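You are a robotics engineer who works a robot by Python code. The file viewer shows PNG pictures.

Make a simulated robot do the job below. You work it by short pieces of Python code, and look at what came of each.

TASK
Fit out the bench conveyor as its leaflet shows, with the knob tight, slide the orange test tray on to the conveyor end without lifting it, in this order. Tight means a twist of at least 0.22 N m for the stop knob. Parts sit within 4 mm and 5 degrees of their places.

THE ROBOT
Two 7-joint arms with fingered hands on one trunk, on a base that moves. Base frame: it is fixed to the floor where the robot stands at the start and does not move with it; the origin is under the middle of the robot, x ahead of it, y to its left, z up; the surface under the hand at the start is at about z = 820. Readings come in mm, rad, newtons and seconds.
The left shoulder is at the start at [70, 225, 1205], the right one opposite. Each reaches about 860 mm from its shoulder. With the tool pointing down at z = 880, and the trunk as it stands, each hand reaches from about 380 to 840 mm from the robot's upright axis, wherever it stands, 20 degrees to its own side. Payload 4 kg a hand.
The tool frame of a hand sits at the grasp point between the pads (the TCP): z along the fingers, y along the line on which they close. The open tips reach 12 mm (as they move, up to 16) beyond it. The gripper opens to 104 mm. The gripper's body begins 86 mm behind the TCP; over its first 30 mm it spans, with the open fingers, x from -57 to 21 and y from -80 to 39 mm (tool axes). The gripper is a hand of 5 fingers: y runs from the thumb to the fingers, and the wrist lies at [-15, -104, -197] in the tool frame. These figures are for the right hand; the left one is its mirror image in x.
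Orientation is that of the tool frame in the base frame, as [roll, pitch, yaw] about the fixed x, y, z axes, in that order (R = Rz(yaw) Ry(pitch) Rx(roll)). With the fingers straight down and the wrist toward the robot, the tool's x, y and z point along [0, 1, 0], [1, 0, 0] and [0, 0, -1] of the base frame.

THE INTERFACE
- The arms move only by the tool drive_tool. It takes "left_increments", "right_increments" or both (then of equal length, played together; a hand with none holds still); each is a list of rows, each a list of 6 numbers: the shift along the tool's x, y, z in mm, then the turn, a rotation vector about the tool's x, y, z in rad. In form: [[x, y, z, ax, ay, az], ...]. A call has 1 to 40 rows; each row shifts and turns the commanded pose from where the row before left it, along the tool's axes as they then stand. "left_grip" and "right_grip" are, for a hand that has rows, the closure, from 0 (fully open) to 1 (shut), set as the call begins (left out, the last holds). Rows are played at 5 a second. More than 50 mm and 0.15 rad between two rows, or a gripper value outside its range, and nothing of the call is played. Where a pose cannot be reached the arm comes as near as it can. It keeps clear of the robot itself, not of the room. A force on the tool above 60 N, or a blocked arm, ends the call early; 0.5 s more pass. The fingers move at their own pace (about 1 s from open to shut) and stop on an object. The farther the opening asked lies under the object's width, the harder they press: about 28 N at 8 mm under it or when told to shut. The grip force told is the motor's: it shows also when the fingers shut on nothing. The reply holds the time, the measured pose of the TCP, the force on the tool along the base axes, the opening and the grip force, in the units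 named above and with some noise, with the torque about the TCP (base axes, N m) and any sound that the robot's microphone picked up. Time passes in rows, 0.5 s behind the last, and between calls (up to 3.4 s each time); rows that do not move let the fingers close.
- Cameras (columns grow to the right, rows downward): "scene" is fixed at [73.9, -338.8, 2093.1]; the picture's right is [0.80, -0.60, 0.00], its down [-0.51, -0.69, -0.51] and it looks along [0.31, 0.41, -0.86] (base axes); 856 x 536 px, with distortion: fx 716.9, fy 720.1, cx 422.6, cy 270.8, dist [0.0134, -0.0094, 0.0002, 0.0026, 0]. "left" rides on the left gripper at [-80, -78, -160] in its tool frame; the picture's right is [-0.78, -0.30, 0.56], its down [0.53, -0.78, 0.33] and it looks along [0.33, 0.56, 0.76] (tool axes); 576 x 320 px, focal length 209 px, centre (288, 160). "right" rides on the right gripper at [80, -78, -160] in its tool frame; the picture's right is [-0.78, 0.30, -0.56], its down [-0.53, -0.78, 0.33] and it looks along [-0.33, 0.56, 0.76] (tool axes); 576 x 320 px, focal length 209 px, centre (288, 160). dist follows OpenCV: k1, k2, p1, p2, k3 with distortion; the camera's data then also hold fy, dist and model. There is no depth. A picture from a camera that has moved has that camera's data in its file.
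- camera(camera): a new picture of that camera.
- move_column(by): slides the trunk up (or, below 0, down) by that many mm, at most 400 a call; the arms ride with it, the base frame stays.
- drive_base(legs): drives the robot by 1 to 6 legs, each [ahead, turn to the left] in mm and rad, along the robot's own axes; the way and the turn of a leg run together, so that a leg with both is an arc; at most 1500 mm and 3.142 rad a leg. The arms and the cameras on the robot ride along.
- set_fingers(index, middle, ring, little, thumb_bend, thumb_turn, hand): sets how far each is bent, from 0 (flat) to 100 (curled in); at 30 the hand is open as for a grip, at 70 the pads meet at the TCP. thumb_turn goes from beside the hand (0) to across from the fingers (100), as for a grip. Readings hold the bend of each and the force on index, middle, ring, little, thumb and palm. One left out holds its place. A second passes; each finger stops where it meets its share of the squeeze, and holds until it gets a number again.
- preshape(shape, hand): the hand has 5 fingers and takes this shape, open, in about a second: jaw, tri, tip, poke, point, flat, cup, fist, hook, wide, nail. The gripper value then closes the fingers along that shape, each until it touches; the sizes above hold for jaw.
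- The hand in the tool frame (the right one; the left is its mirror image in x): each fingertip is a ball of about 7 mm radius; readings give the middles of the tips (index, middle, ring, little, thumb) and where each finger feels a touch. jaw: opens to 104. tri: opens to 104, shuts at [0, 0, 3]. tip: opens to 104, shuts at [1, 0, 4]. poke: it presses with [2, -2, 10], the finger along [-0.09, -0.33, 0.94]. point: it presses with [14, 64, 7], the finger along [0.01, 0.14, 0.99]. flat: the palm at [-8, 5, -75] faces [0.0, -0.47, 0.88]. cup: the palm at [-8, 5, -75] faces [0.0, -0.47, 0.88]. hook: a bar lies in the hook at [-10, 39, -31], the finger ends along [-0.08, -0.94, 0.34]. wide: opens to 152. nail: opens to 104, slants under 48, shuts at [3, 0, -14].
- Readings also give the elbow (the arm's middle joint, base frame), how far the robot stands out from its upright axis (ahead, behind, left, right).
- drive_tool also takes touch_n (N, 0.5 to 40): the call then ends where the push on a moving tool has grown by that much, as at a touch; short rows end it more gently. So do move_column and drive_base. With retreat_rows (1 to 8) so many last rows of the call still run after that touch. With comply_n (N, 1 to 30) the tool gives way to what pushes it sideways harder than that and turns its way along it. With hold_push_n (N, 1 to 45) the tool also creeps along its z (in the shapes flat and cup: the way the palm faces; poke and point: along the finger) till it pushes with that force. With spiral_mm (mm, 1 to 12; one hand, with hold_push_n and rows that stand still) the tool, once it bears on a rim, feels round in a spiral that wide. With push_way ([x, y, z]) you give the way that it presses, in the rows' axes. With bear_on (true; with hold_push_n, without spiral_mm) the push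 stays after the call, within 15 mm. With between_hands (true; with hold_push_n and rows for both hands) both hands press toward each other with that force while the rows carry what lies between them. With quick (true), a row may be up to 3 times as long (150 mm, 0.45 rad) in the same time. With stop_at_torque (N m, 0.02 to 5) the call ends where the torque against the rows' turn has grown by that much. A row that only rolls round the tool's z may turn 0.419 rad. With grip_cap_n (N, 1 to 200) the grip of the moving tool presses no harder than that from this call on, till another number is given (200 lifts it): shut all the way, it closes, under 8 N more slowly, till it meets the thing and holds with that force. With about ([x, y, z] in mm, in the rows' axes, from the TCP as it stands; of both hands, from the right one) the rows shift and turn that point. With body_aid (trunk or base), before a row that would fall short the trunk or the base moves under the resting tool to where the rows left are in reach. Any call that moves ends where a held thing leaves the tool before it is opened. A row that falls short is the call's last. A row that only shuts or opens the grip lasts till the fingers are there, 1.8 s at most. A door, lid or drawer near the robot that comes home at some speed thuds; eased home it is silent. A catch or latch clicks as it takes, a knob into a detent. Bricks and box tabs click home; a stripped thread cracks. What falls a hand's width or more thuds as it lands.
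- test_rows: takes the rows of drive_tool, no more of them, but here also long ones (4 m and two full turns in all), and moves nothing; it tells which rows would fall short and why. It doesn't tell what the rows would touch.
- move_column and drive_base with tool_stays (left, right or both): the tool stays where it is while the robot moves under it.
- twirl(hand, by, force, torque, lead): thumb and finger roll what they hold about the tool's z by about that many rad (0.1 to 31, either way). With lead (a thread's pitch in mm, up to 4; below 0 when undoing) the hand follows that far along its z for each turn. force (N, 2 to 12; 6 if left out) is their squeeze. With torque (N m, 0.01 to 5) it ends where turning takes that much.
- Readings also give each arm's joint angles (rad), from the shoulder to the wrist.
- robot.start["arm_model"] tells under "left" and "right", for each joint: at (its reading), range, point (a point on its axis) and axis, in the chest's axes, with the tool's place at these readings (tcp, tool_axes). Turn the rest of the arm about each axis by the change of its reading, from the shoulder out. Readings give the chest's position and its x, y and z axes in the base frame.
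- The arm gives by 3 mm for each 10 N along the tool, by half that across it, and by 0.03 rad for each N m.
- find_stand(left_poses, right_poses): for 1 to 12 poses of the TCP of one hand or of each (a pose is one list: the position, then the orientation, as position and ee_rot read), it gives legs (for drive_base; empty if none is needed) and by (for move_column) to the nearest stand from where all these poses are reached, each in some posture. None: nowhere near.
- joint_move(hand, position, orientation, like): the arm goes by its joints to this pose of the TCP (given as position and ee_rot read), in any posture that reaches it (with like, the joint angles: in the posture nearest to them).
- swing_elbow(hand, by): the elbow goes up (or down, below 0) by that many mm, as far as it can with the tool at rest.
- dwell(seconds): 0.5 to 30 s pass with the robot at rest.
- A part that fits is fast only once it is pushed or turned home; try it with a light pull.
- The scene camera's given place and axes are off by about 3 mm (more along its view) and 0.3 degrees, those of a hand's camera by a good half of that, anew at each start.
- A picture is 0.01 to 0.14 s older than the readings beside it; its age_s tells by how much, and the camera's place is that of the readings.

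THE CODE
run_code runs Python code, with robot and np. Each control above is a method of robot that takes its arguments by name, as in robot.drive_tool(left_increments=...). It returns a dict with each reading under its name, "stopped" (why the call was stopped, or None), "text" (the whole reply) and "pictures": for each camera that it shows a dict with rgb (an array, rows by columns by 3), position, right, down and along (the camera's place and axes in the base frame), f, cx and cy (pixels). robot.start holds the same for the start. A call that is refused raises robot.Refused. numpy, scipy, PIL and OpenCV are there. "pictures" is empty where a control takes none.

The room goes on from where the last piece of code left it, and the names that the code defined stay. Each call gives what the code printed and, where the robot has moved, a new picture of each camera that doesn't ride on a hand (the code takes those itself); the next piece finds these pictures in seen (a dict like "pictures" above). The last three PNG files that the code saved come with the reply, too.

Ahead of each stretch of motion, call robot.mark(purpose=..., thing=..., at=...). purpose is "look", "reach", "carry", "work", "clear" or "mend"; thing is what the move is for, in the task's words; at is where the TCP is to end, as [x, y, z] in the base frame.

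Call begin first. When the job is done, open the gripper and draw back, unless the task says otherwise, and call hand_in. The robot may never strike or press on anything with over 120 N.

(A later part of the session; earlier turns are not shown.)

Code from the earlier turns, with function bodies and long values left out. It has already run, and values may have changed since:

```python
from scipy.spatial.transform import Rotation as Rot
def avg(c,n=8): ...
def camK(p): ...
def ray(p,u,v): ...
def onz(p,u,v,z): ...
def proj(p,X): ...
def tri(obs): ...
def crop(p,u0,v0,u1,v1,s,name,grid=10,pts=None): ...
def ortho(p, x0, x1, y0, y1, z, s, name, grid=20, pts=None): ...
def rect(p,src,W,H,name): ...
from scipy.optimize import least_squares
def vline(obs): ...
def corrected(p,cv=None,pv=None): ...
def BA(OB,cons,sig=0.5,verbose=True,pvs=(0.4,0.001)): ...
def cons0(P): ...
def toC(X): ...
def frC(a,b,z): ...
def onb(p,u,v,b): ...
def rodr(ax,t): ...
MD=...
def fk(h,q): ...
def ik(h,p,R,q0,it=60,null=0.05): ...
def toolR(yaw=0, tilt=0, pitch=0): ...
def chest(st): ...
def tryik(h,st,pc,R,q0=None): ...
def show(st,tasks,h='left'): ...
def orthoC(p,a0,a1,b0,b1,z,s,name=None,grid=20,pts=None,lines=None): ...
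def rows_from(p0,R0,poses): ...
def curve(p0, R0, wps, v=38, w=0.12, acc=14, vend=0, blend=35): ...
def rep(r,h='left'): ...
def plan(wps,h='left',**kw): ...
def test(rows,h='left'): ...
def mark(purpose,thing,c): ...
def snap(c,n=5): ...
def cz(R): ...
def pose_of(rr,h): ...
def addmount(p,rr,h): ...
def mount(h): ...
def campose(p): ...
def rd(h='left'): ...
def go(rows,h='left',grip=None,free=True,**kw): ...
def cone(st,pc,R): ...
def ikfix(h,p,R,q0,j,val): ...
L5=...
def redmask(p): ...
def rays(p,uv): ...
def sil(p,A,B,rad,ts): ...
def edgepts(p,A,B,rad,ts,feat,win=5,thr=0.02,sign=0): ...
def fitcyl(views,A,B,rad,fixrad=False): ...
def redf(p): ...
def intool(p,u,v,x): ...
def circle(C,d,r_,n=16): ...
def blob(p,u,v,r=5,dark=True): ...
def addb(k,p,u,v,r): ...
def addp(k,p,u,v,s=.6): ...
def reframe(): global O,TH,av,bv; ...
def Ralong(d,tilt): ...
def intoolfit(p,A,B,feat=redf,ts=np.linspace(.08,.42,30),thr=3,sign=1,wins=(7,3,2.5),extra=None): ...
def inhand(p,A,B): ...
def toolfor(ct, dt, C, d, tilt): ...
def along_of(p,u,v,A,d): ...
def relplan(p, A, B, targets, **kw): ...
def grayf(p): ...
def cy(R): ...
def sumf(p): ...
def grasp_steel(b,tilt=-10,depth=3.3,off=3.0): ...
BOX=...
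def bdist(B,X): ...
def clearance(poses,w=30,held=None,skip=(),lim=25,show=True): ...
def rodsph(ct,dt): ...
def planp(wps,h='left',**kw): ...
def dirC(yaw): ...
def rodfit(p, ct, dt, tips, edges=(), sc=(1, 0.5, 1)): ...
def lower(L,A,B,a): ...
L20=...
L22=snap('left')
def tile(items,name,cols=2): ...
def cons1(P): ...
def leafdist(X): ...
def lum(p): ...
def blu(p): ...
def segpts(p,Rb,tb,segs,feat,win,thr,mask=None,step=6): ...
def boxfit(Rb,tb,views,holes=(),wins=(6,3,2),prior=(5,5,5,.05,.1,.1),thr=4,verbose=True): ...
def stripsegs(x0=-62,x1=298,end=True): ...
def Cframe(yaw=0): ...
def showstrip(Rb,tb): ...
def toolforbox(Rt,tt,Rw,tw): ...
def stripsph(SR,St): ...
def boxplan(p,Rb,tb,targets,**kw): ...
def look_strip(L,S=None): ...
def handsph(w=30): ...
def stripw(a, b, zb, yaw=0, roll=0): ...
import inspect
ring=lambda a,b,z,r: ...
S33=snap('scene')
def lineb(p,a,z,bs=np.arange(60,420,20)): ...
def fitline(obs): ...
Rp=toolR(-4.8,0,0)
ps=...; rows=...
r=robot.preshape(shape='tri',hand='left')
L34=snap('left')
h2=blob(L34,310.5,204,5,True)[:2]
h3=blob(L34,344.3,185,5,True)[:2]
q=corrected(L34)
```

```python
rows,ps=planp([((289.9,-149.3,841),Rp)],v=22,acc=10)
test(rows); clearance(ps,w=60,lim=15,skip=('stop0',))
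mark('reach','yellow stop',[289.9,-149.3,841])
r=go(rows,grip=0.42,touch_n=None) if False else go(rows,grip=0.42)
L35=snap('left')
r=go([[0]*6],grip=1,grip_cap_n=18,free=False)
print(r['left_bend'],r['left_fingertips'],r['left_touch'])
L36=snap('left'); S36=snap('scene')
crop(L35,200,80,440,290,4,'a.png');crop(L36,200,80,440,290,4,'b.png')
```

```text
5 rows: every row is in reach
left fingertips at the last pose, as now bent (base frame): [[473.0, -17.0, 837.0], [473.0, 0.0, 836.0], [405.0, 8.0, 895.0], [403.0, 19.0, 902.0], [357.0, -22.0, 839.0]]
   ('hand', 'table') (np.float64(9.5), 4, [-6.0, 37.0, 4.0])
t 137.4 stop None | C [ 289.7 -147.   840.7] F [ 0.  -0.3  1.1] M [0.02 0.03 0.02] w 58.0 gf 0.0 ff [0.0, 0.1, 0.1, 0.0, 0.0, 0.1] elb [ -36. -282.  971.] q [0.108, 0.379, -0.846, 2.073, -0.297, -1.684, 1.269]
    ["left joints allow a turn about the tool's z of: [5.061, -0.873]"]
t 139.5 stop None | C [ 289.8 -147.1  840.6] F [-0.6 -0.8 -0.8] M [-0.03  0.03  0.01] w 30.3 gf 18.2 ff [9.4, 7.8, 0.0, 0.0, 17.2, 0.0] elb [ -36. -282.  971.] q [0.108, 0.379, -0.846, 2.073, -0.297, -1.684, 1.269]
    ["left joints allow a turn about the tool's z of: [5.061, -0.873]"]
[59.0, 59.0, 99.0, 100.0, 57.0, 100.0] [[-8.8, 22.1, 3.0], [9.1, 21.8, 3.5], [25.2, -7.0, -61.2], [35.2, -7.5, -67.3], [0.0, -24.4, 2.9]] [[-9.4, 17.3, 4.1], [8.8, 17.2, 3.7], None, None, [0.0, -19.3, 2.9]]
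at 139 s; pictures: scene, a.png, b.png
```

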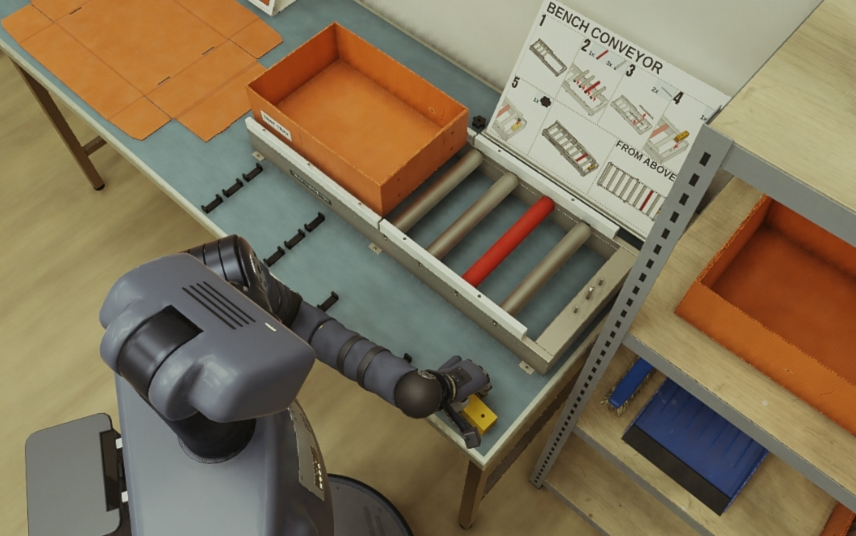

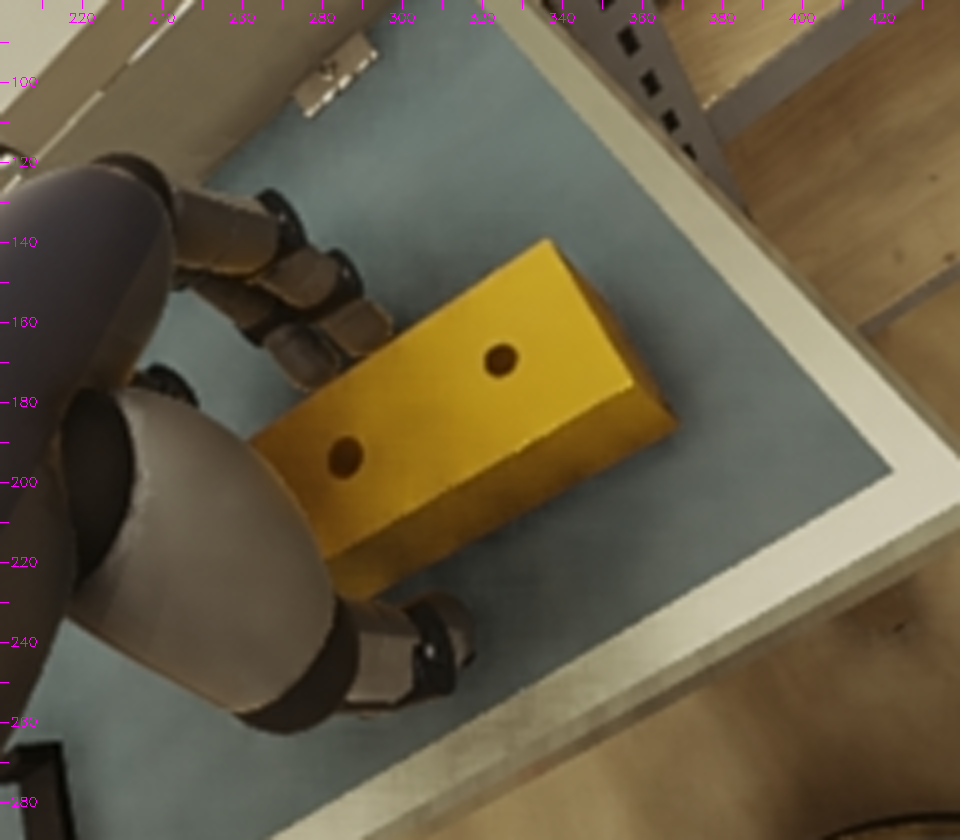

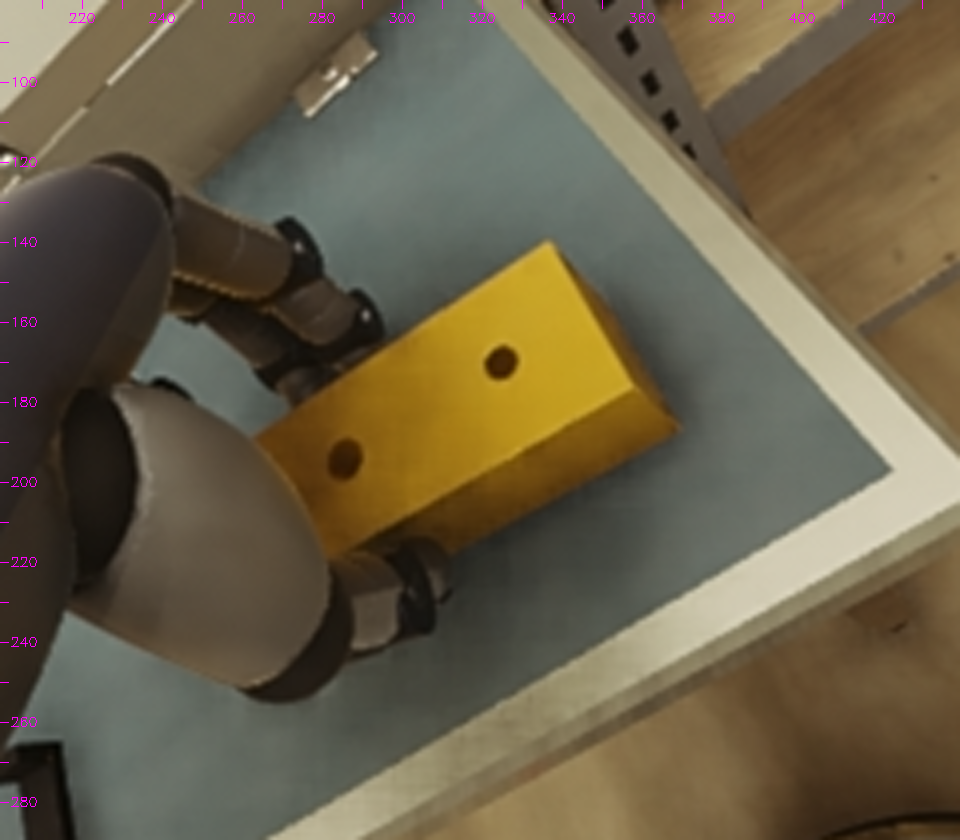

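```python
o=[]
for p,a,b in [(L34,(310.2,204.2),(344,184.9)),(L35,(286,194),(325,169.5)),(L36,(285.8,194),(325,170))]:
    o.append((corrected(p),blob(p,*a,6,True)[:2],blob(p,*b,6,True)[:2])); print(np.round(o[-1][1:],2).tolist(), [toC(onz(o[-1][0],*x,853.5)).round(1) for x in o[-1][1:]])
print('tip',toC(tri([(corrected(L22),194,101.5),(corrected(L5),203,43),(corrected(L20),241.8,112.7),(corrected(S33),591.5,286.3)])[0]))
q=corrected(L36)
for nm,uv in dict(c4=(336.6,139.8),c3=(357.7,176.2)).items(): print(nm,toC(onz(q,*uv,853.5)).round(1))
X=onz(q,357.7,176.2,853.5); print([ (z,proj(q,np.r_[X[:2],z])[0].round(1)) for z in (819,821,823)])
crop(L36,300,130,380,200,12,'a.png')
crop(L5,185,20,265,90,12,'b.png',pts=[proj(corrected(L5),frC(337.8,148.6,z))[0] for z in (891.3,923.3,934,940)]+[proj(corrected(L5),frC(337.7,b,z))[0] for z in (891.3,909) for b in (108.7,189.4)])
```

```text
[[310.25, 204.13], [343.96, 184.86]] [array([ 289.6, -149.5,  853.5]), array([ 329.6, -153. ,  853.5])]
[[285.67, 194.13], [324.68, 169.66]] [array([ 291.1, -148.8,  853.5]), array([ 331.1, -152.1,  853.5])]
[[285.54, 194.65], [324.82, 170.38]] [array([ 290.8, -149.2,  853.5]), array([ 330.9, -152.8,  853.5])]
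tip [337.19933478 149.17274145 935.73326404]
c4 [ 352.3 -136.6  853.5]
c3 [ 349.  -172.2  853.5]
[(819, array([370.2, 187.5])), (821, array([369.6, 186.9])), (823, array([369. , 186.4]))]
at 139 s; pictures: a.png, b.png
```

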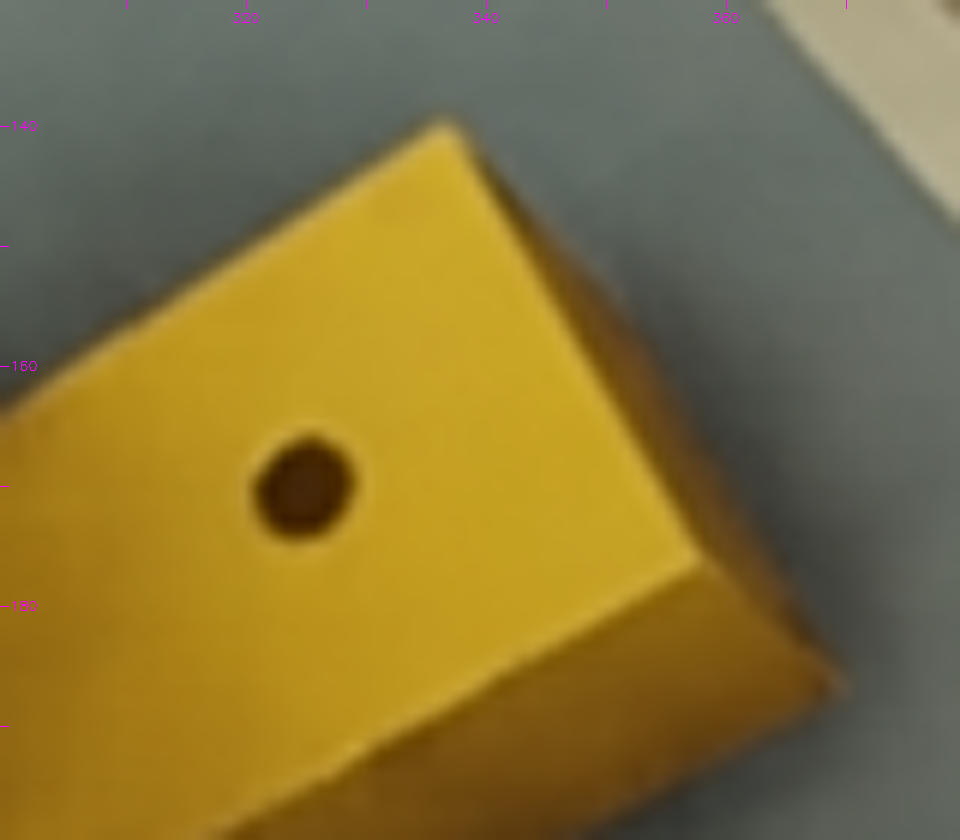

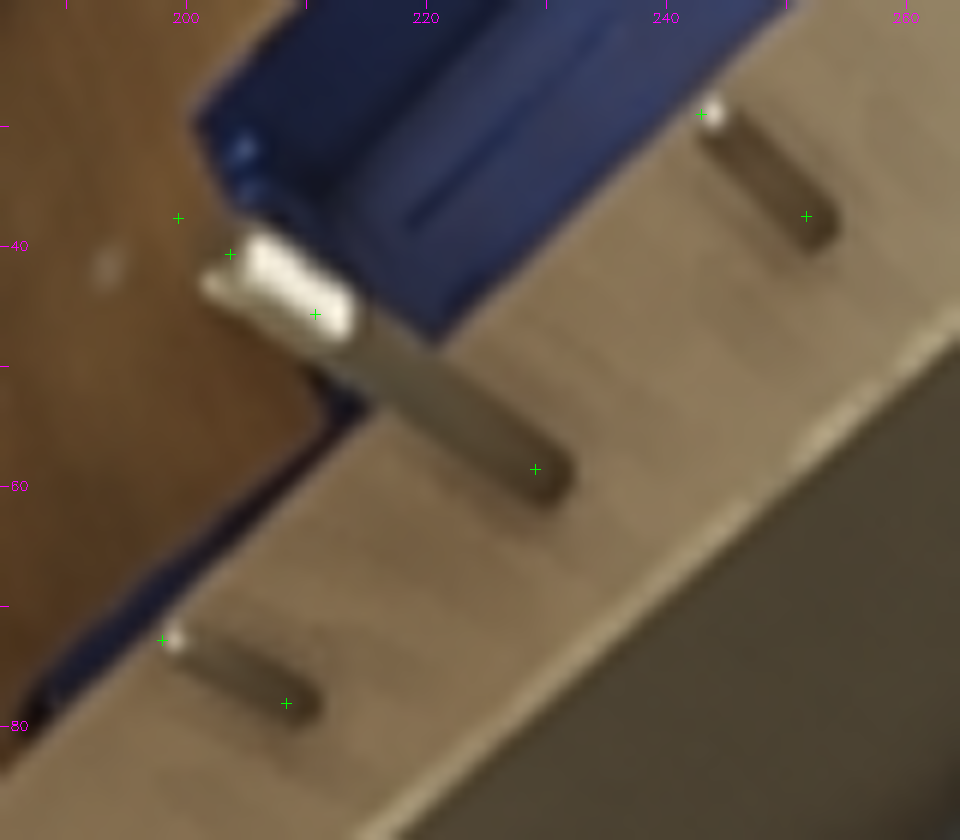

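```python
YH=32.3
def stopw(a,b,zb,yaw=-90,roll=0,pitch=0):
    Rw=Cframe(yaw)@rodr([1,0,0],np.radians(roll))@rodr([0,1,0],np.radians(pitch)); return Rw,frC(a,b,zb)+Rw@[0,0,YH]
def showstop(Rb,tb,y0=-90):
    Rc=Cframe(y0).T@Rb
    print('top',toC(tb).round(2),'bottom holes',[toC(tb+Rb@[x,0,-YH]).round(1).tolist() for x in (40,0,-40)],'rpy',np.degrees(Rot.from_matrix(Rc).as_euler('xyz')).round(2))
def stopsph(YR,Yt): return [tuple(Yt+YR@[x,y,z])+(6,) for x in np.linspace(-54,54,7) for y in (-12,12) for z in (-6,-26.3)]
yel=lambda p:(lambda a:(a[...,0]-a[...,2]))(p['rgb'].astype(float))
ysegs=[((-8,18,0),(56,18,0),(0,1,0),1),((60,-14,0),(60,14,0),(1,0,0),1),((5,-18,0),(56,-18,0),(0,-1,0),1),((25,-18,-YH),(56,-18,-YH),(0,-1,-1),1)]
Rb=Cframe(-5.1); tb=frC(290.8,-149.2,853.5)
Rb,tb,E=boxfit(Rb,tb,[(L36,ysegs,yel,None)],holes=[(L36,[0,0,0],*o[2][1],.15),(L36,[40,0,0],*o[2][2],.15)],wins=(2,2),prior=(2,2,.3,.003,.003,.02))
showstop(Rb,tb,0)
t,R=campose(L36); YR,Yt=R.T@Rb,R.T@(tb-t); print(Yt.round(1),np.degrees(Rot.from_matrix(YR).as_euler('xyz')).round(2))
pH,RH=toolforbox(YR,Yt,*stopw(337.8,148.8,963)); print(pH,cz(RH),cy(RH))
rows,ps=planp([((289,-143,905),toolR(-8)),((288,-60,968),toolR(-28)),((303,95,982),toolR(-74)),(pH,RH)],v=36,w=.13,acc=12)
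print(len(rows)); test(rows); clearance(ps,w=36,held=stopsph(YR,Yt),lim=30,skip=('stop0','table'))
```

```text
n [27] med 0.21 bias 0.13 holes [ 1.4 -1.1 -0.4 -0.4]
top [ 291.1  -149.3   853.62] bottom holes [[330.9, -152.8, 821.3], [291.1, -149.3, 821.3], [251.2, -145.8, 821.3]] rpy [ 0.01  0.03 -4.96]
[ -1.4  -1.4 -13.8] [ 1.7986e+02 -6.0000e-02  1.8000e+02]
[339.2737976  150.17609396 981.54015289] [ 0.00248767 -0.00108065 -0.99999632] [ 9.99996902e-01 -7.86664803e-05  2.48776143e-03]
16
16 rows: every row is in reach
left fingertips at the last pose, as now bent (base frame): [[713.0, -28.0, 976.0], [730.0, -25.0, 977.0], [741.0, 7.0, 1041.0], [751.0, 10.0, 1047.0], [712.0, 19.0, 977.0]]
   ('hand', 'shelf') (np.float64(16.1), 15, [10.0, 49.0, -35.0])
   ('held', 'stud') (np.float64(28.2), 13, [17.0, 10.0, 13.0])
at 139 s; pictures: scene
```

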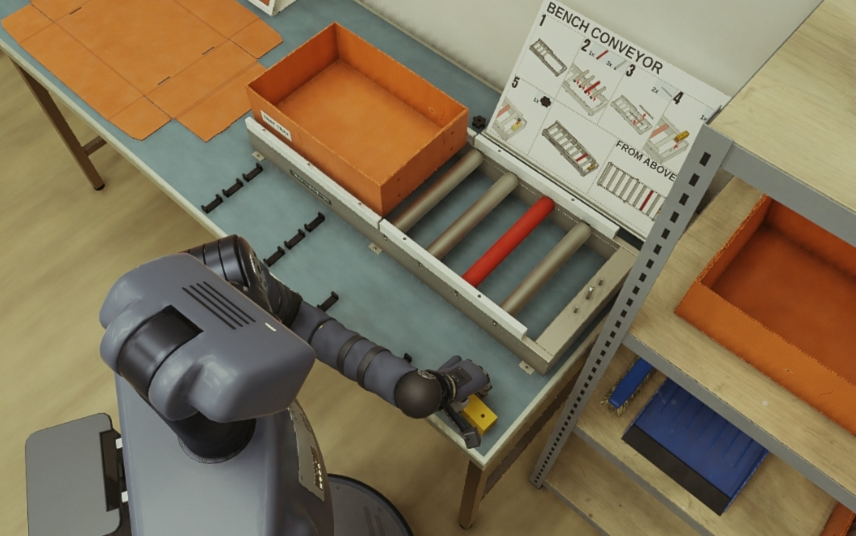

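```python
mark('carry','yellow stop',pH)
r=go(rows+[[0]*6]); print(r['left_fingertips'])
L37=snap('left'); S37=snap('scene')
crop(L37,200,80,440,290,5,'a.png')
```

```text
t 143.2 stop None | C [338.7 150.  980.2] F [ 0.4  0.3 -1.3] M [ 0.04 -0.05 -0.02] w 29.4 gf 17.9 ff [8.6, 7.7, 0.0, 0.0, 16.3, 0.0] elb [  52.  -83. 1135.] q [1.012, 0.447, -0.585, 0.934, 1.246, -1.344, -0.904]
    ["left joints allow a turn about the tool's z of: [0.349, -2.793]"]
[[-8.9, 20.8, 3.6], [9.1, 21.8, 3.5], [24.8, -5.0, -66.0], [37.6, -5.7, -70.3], [0.0, -24.4, 2.9]]
at 143 s; pictures: scene, a.png
```

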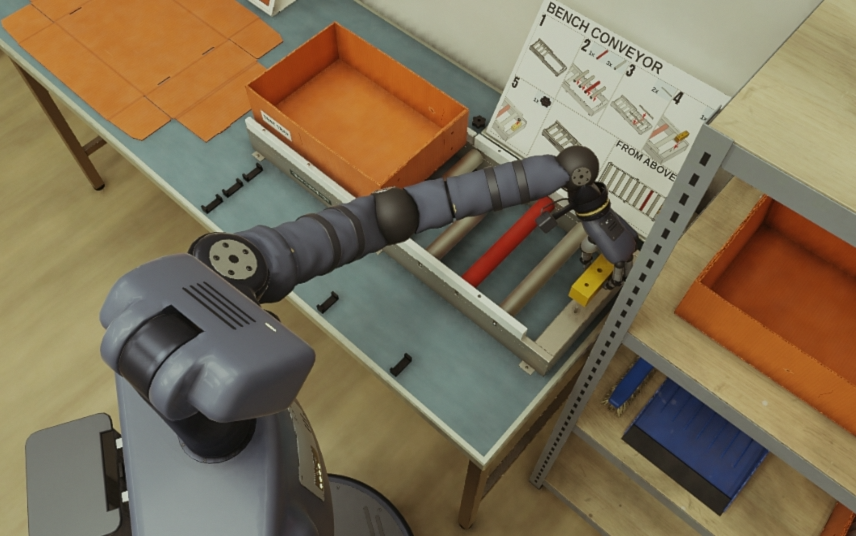

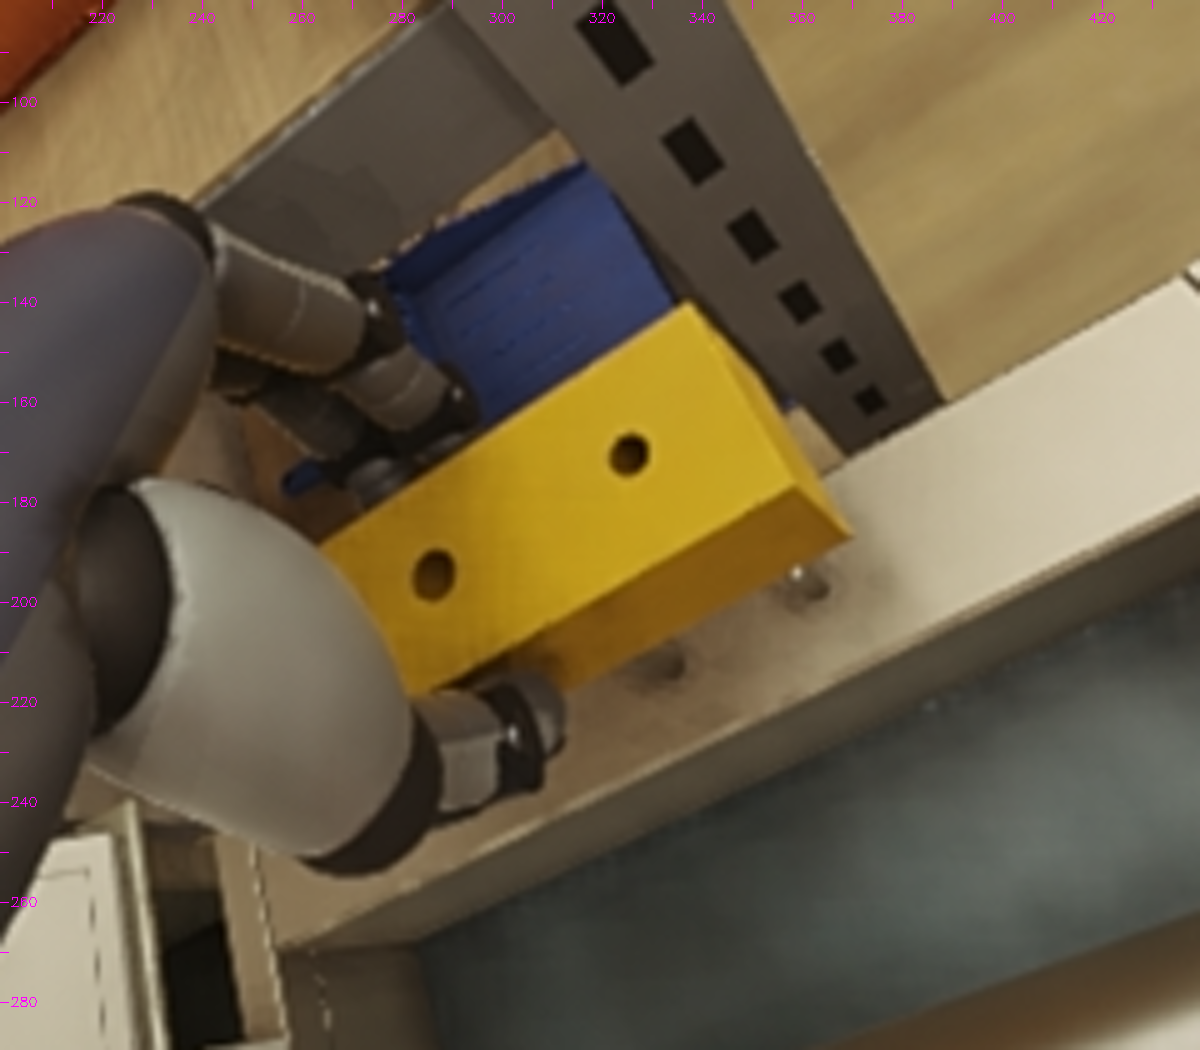

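```python
def fitstop(p,S=None,prior=(1,1,.7,.01,.01,.02)):
    t,R=campose(p); Rb,tb=R@YR,t+R@Yt; q=corrected(p)
    hs=[]
    for X in ([0,0,0],[40,0,0]):
        uv=proj(q,tb+Rb@np.array(X,float))[0]; uv=blob(p,*uv,6,True)[:2]; hs.append((p,X,*uv,.15))
    print(np.round([h[2:4] for h in hs],2).tolist())
    views=[(p,ysegs,yel,None)]
    if S is not None: views.append((S,ssegsY,yel,None))
    Rb,tb,E=boxfit(Rb,tb,views,holes=hs,wins=(2,2),prior=prior); showstop(Rb,tb); return Rb,tb
Rb,tb=fitstop(L37)
q=corrected(L37)
ring=lambda q,a,b,z,r:[proj(q,frC(a+r*np.cos(k),b+r*np.sin(k),z))[0] for k in np.linspace(0,2*np.pi,9)[:-1]]
pp=ring(q,337.8,148.6,891.3,3.5)+ring(q,337.6,108.7,891.3,2.8)+[proj(q,frC(337.6,108.7,908))[0]]
crop(L37,320,180,380,230,18,'a.png',pts=pp)
crop(L37,320,180,380,230,18,'b.png')
crop(S37,560,245,630,325,12,'c.png',pts=[proj(corrected(S37),tb+Rb@np.array([x,y,z]))[0] for x in (-60,60) for y in (-18,18) for z in (0,-YH)]+[proj(corrected(S37),tb+Rb@np.array([40,0,0]))[0],proj(corrected(S37),frC(337.6,108.7,891.3))[0]])
```

```text
[[286.42, 194.5], [325.48, 170.51]]
n [23] med 0.17 bias 0.10 holes [-0.2 -0.1 -0.2 -0.6]
top [337.68 147.96 994.13] bottom holes [[338.1, 107.8, 962.0], [338.0, 147.8, 961.8], [337.9, 187.8, 961.7]] rpy [ 0.54 -0.24  0.13]
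at 143 s; pictures: a.png, b.png, c.png
```

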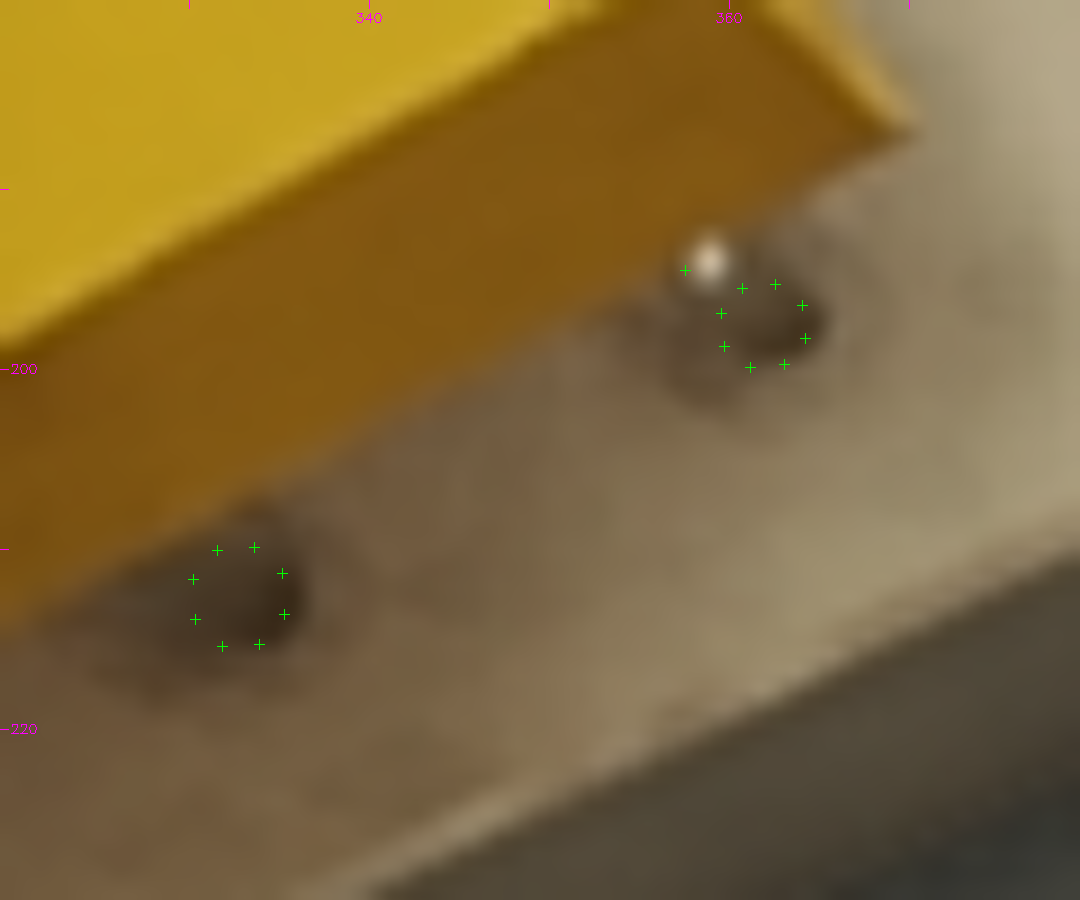

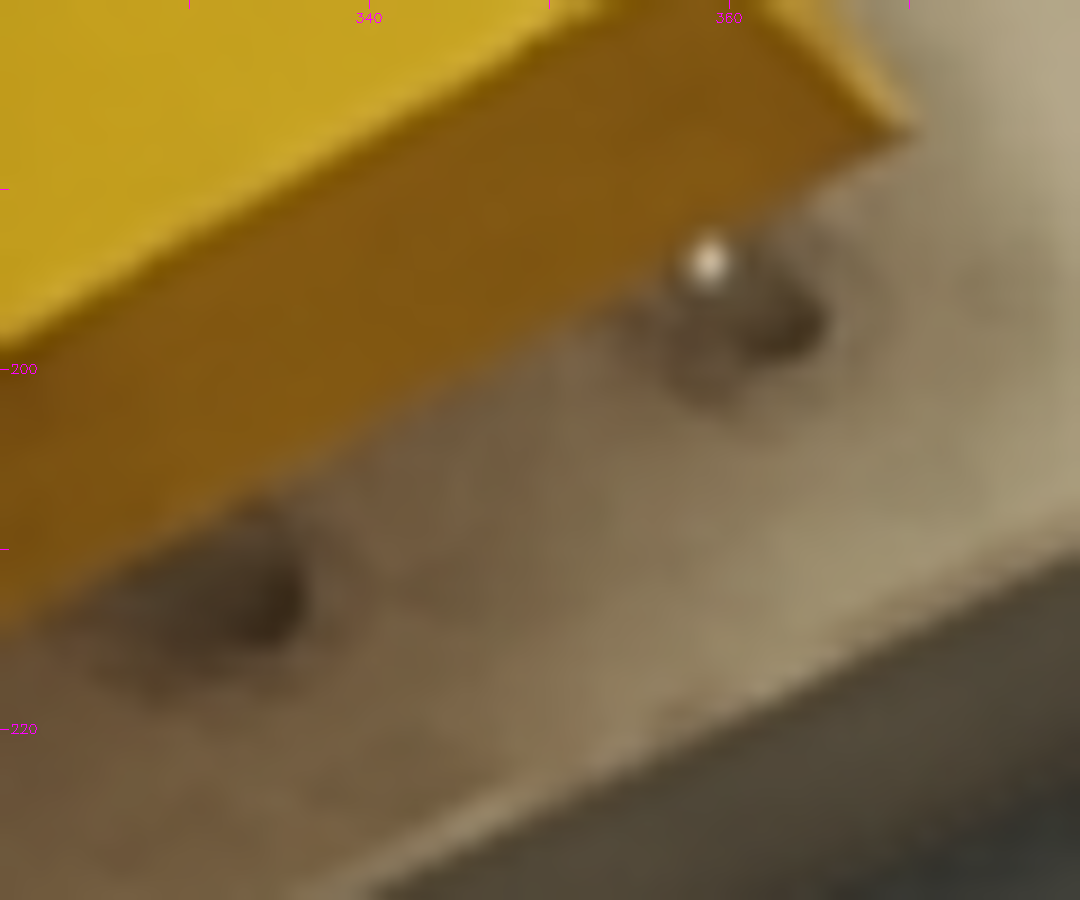

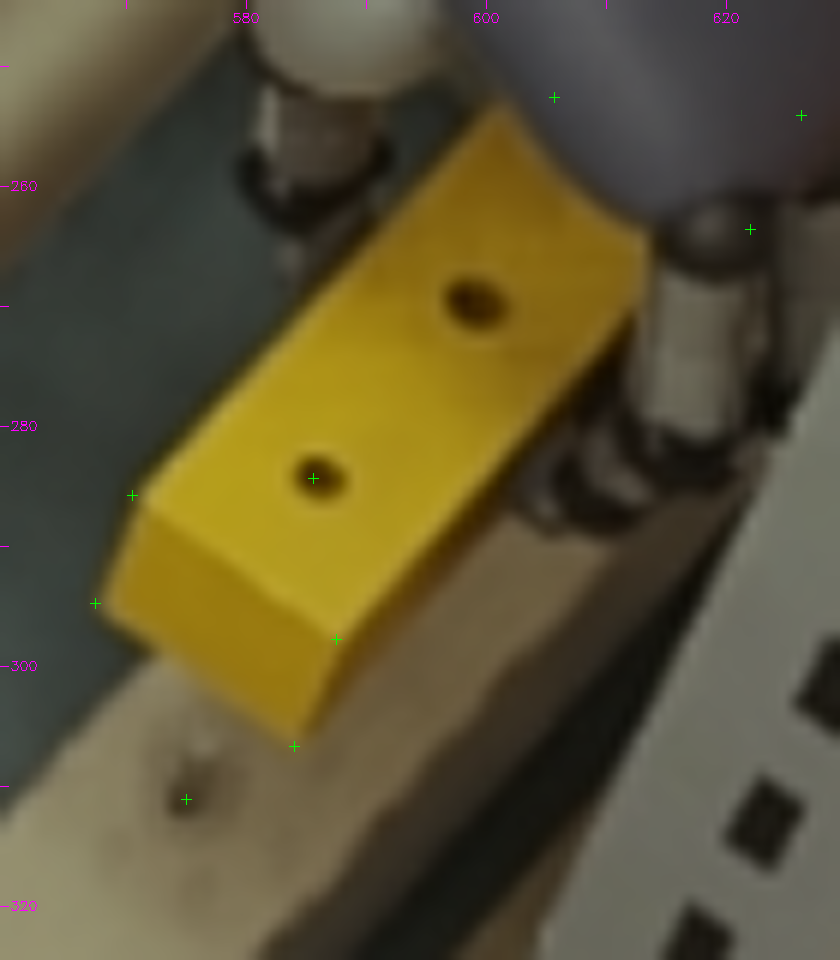

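```python
qs=corrected(S37)
for uv in [(586.1,284.4),(599.1,269.8)]:
    b_=blob(S37,*uv,3.5,True)[:2]; print(b_,toC(onz(qs,*b_,994.1)).round(1))
t,R=campose(L37); YR,Yt=R.T@Rb,R.T@(tb-t)
T=[stopw(337.6,147.8,z) for z in (955,948,942,938,935,932,929,926)]
ps=[(frC(*toolforbox(YR,Yt,*w)[0]),toolforbox(YR,Yt,*w)[1]) for w in T]
rows=rows_from(t,R,ps); print(np.round(rows,3)[:2])
mark('carry','yellow stop',toC(ps[-1][0])-[0,0,35])
r=go(rows,touch_n=2.5)
L38=snap('left'); S38=snap('scene')
Rb,tb=fitstop(L38)
crop(L38,240,120,400,250,7,'a.png')
```

```text
(np.float64(586.19), np.float64(284.3)) [338.3 108.8 994.1]
(np.float64(599.14), np.float64(269.83)) [338.2 148.3 994.1]
[[-6.600e-02 -2.590e-01  6.834e+00  9.000e-03  4.000e-03  2.000e-03]
 [ 1.500e-02  7.000e-03  7.000e+00  0.000e+00  0.000e+00  0.000e+00]]
t 145.5 stop None | C [337.8 149.2 944.4] F [ 0.2 -0.6 -1.2] M [-0.01  0.02  0.01] w 29.4 gf 17.9 ff [8.7, 7.6, 0.1, 0.0, 16.3, 0.0] elb [  59.  -87. 1123.] q [0.979, 0.424, -0.592, 0.88, 1.229, -1.292, -0.955]
    ["left joints allow a turn about the tool's z of: [0.349, -2.793]"]
[[286.38, 194.57], [325.47, 170.52]]
n [24] med 0.18 bias 0.09 holes [-0.1 -0.2 -0.4 -0.6]
top [338.04 147.96 957.85] bottom holes [[338.0, 108.0, 925.5], [337.9, 148.0, 925.6], [337.7, 188.0, 925.6]] rpy [-0.32  0.08  0.23]
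at 146 s; pictures: scene, a.png
```

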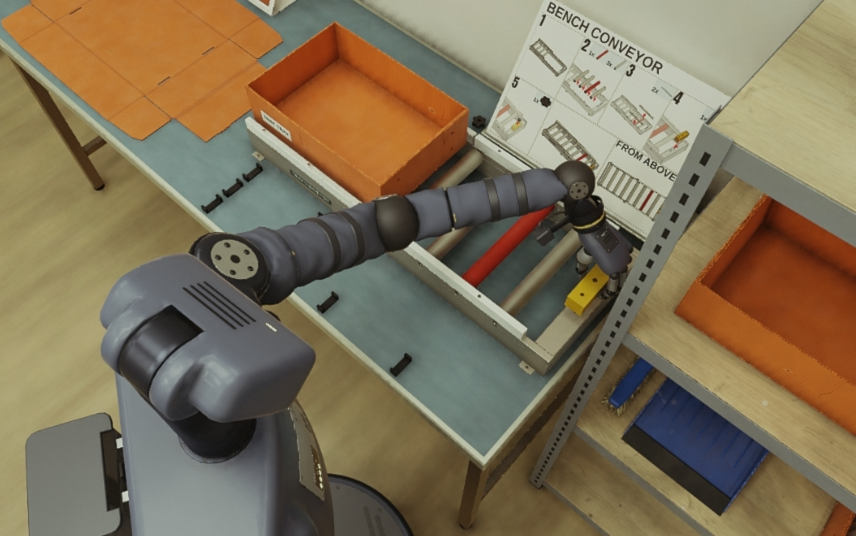

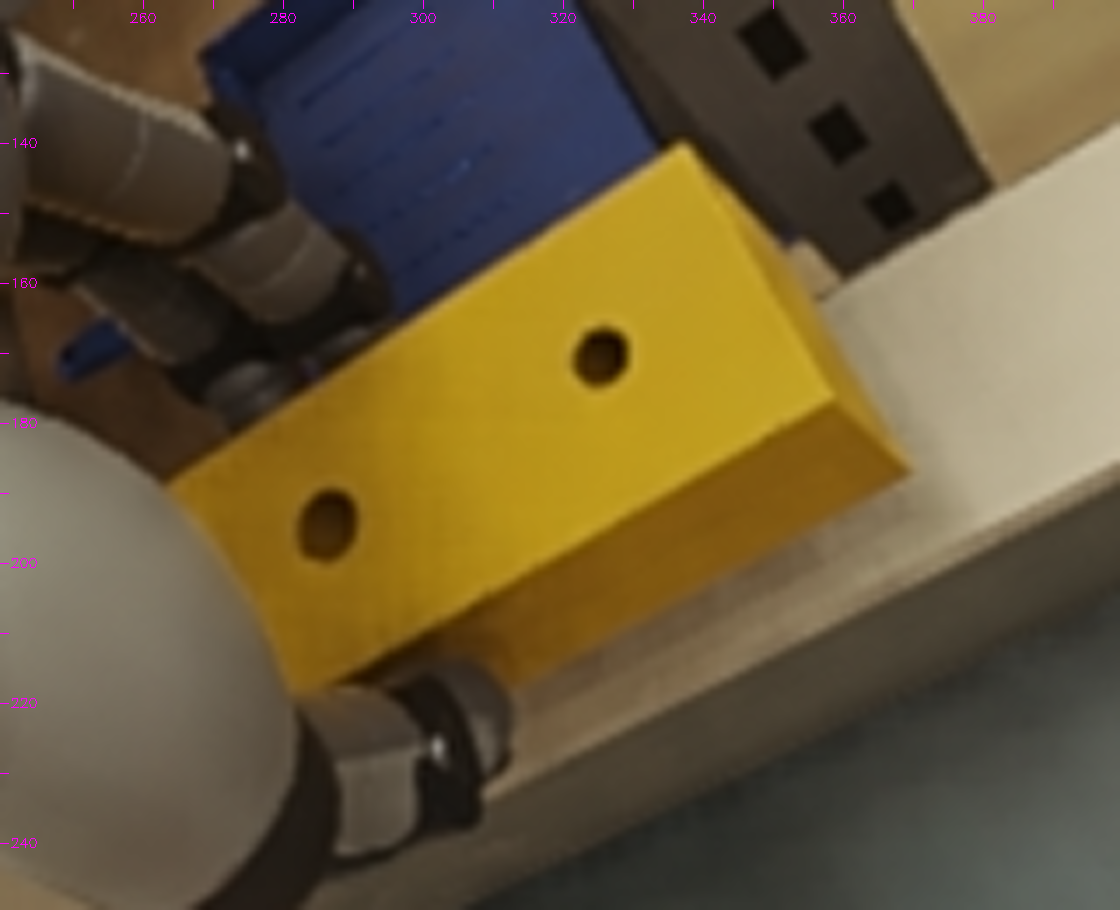

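```python
t,R=campose(L38); YR,Yt=R.T@Rb,R.T@(tb-t)
T=[stopw(337.8,148.0,z,-90.2) for z in (921,916,912,909,906,902,898,895,892.5,890.5,888.5,886.5)]
ps=[(frC(*toolforbox(YR,Yt,*w)[0]),toolforbox(YR,Yt,*w)[1]) for w in T]
rows=rows_from(t,R,ps)
r=go(rows,touch_n=6)
L39=snap('left'); S39=snap('scene')
crop(L39,240,120,400,250,7,'a.png')
t,R=campose(L39); showstop(R@YR,t+R@Yt)
```

```text
t 148.6 stop stopped in row 12 (left hand): the force on the tool changed by as much as was asked; the commanded pose now lies on the row's line, as far along as the tool got | C [338.4 149.7 910.5] F [ 0.2 -0.   0.9] M [-0.02  0.01 -0.03] w 29.5 gf 18.0 ff [9.0, 8.1, 0.1, 0.0, 16.7, 0.0] elb [  64.  -95. 1114.] q [0.955, 0.393, -0.583, 0.792, 1.236, -1.239, -1.042]
    ["left joints allow a turn about the tool's z of: [0.349, -2.618]", "stopped in row 12 (left hand): the force on the tool changed by as much as was asked; the commanded pose now lies on the row's line, as far along as the tool got"]
top [337.21 147.53 922.51] bottom holes [[337.2, 107.5, 890.2], [337.2, 147.5, 890.2], [337.3, 187.5, 890.2]] rpy [ 0.06 -0.02 -0.07]
at 149 s; pictures: scene, a.png
```

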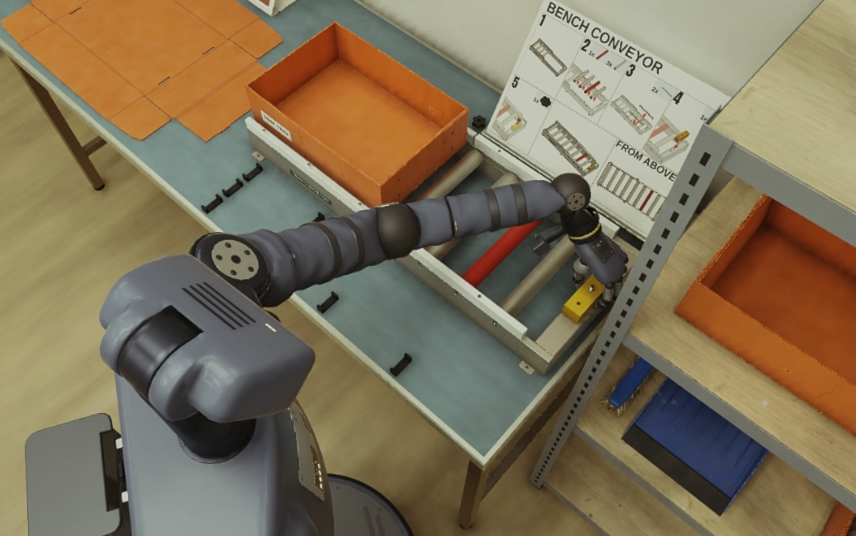

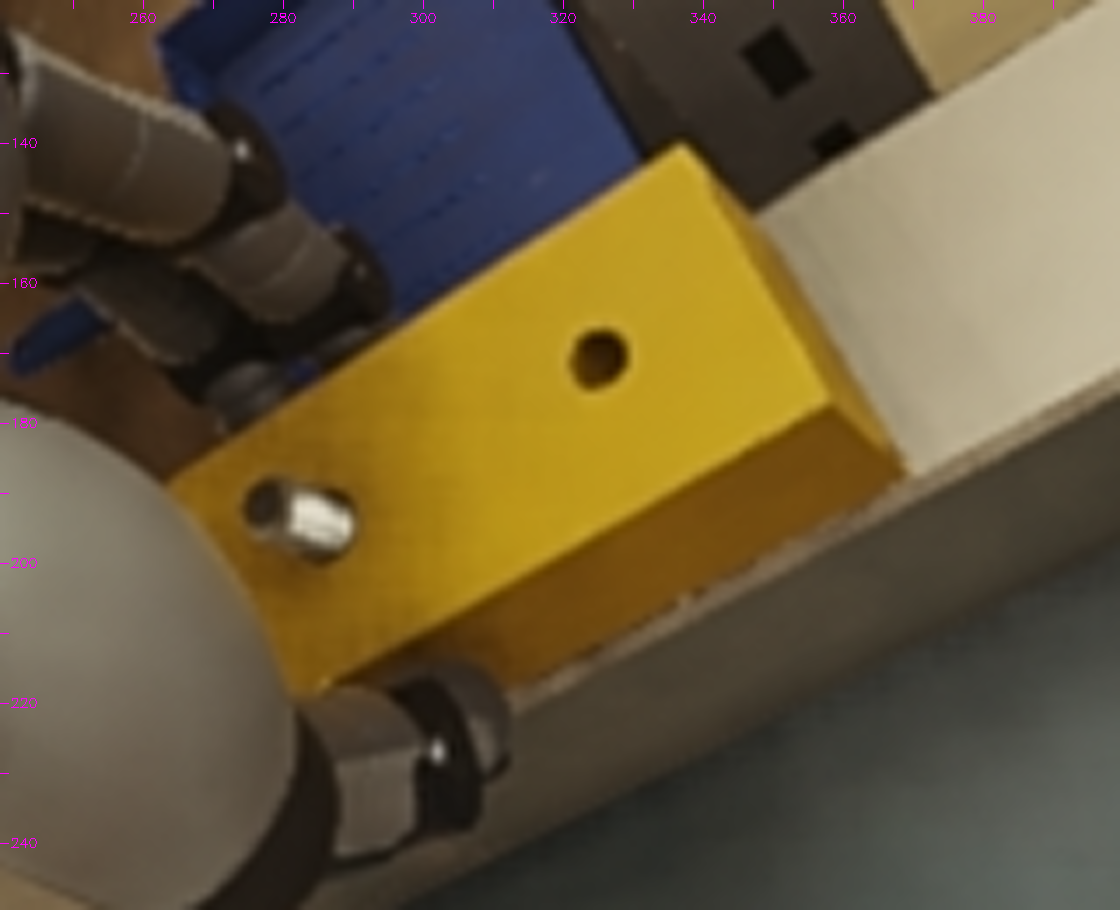

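```python
R39=snap('right')
crop(R39,0,0,576,320,2,'a.png')
crop(S39,0,230,440,536,2.6,'b.png')
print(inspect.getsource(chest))
print(robot.start['text'][:1500])
KN=np.array([-128,390,833.])
tasks={'knob':(KN,toolR(-100)),'kn90':(KN,toolR(-90)),'kup':(KN+[-20,0,200],toolR(-95)),'stud':((337.8,148.6,940),toolR(-80)),'st50':((337.8,148.6,940),toolR(-50)),'s120':((337.8,148.6,940),toolR(-120))}
for st in [(20,-320,-35,1280),(-60,-340,-45,1280),(-100,-360,-60,1280),(-150,-370,-70,1280),(-100,-380,-60,1200),(-100,-400,-60,1160)]:
    show(st,tasks)
def pose6(pc,R): return list(frC(*pc))+list(Rot.from_matrix(R).as_euler('xyz'))
r=robot.find_stand(left_poses=[pose6(*tasks[k]) for k in ('knob','kup','stud')]); print(r['text'])
```

```text
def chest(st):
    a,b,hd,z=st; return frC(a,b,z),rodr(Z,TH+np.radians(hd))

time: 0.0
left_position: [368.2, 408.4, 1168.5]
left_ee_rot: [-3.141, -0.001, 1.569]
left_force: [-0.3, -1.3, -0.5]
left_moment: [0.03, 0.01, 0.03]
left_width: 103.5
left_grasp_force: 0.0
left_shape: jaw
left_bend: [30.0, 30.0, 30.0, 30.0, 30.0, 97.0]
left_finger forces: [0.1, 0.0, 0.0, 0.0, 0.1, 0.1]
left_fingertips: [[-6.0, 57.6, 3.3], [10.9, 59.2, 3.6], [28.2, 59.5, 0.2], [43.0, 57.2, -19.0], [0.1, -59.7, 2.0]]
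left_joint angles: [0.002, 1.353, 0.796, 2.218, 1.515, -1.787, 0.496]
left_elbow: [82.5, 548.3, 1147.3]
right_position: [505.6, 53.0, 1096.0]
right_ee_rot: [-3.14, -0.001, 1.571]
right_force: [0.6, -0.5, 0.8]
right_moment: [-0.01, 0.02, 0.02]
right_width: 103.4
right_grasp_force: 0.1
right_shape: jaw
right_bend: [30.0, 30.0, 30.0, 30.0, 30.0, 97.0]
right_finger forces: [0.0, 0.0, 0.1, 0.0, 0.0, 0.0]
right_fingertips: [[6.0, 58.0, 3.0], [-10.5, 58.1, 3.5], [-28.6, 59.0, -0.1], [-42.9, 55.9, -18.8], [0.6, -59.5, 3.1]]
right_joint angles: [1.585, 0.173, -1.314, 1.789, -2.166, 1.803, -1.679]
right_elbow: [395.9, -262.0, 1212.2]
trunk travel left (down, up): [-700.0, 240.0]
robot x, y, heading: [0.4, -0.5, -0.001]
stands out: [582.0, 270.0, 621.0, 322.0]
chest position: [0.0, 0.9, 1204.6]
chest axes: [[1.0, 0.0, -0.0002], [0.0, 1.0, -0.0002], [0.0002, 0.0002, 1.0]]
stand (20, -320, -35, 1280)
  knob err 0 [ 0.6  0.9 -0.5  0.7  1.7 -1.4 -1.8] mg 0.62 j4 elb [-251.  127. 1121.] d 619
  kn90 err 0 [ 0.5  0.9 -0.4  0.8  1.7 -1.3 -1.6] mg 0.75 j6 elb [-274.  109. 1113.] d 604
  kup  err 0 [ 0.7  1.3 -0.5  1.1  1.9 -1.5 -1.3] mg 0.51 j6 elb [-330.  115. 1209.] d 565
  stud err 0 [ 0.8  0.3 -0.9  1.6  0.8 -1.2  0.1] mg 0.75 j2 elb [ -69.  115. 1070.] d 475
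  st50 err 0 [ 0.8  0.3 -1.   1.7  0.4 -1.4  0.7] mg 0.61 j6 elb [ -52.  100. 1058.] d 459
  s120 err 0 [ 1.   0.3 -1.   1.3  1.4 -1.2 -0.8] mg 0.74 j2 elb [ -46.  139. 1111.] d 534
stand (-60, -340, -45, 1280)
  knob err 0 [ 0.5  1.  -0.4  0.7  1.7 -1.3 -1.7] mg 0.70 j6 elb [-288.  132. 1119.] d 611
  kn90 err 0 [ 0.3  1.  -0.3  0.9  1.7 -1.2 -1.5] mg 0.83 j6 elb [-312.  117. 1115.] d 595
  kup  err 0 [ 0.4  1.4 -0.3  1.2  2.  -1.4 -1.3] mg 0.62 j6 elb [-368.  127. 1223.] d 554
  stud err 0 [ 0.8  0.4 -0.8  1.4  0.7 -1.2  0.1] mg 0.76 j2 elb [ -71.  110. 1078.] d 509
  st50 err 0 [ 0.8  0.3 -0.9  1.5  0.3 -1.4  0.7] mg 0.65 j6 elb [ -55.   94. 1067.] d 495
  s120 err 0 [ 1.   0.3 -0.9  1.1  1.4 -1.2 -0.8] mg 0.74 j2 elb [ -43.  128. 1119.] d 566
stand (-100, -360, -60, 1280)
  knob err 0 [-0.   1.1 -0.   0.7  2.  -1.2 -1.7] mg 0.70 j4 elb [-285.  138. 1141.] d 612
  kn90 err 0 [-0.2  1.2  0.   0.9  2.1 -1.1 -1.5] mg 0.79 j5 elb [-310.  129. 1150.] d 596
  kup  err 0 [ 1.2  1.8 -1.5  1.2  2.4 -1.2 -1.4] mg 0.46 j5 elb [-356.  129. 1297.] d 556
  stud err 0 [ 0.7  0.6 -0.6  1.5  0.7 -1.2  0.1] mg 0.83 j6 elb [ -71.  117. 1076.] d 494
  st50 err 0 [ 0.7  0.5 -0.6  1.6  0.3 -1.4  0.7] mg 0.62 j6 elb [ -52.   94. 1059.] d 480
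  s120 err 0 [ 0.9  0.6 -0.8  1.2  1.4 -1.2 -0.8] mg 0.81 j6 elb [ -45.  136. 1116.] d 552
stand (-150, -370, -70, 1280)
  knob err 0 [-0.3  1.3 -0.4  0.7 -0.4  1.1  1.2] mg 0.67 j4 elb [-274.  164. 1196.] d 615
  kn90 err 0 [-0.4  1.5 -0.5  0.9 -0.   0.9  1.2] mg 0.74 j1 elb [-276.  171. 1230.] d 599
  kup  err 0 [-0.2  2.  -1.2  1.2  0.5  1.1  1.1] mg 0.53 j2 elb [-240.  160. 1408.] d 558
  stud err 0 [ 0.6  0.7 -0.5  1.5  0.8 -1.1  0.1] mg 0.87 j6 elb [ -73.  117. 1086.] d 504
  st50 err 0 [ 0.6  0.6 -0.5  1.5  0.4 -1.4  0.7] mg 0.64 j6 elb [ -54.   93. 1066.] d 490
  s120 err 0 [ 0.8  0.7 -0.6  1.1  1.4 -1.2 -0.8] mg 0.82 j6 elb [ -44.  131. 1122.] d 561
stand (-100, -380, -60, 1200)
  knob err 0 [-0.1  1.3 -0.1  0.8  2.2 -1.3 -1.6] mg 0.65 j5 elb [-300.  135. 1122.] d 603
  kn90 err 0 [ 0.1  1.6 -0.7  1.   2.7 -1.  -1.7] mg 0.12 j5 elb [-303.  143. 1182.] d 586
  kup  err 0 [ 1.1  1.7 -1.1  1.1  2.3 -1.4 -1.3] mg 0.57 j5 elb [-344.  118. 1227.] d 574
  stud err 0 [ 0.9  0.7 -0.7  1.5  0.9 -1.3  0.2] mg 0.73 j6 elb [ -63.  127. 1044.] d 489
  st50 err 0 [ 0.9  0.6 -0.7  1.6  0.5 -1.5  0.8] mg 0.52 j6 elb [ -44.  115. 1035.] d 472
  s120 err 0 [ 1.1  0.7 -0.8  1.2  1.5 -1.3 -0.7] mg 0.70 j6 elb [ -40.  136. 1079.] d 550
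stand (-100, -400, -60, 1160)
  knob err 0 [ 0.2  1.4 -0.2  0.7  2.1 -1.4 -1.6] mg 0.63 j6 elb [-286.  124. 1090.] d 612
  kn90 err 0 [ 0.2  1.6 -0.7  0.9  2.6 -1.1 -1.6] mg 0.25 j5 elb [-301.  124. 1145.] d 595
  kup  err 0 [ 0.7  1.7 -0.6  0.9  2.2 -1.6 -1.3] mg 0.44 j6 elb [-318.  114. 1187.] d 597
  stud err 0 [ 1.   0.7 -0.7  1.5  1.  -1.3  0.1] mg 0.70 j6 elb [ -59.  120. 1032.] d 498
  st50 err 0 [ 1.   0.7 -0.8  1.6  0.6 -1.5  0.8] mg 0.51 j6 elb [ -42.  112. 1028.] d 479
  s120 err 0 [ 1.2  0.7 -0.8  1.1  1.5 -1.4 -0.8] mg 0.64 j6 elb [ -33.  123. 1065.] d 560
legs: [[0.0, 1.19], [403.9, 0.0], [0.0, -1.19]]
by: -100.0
at 149 s; pictures: scene, a.png, b.png
```

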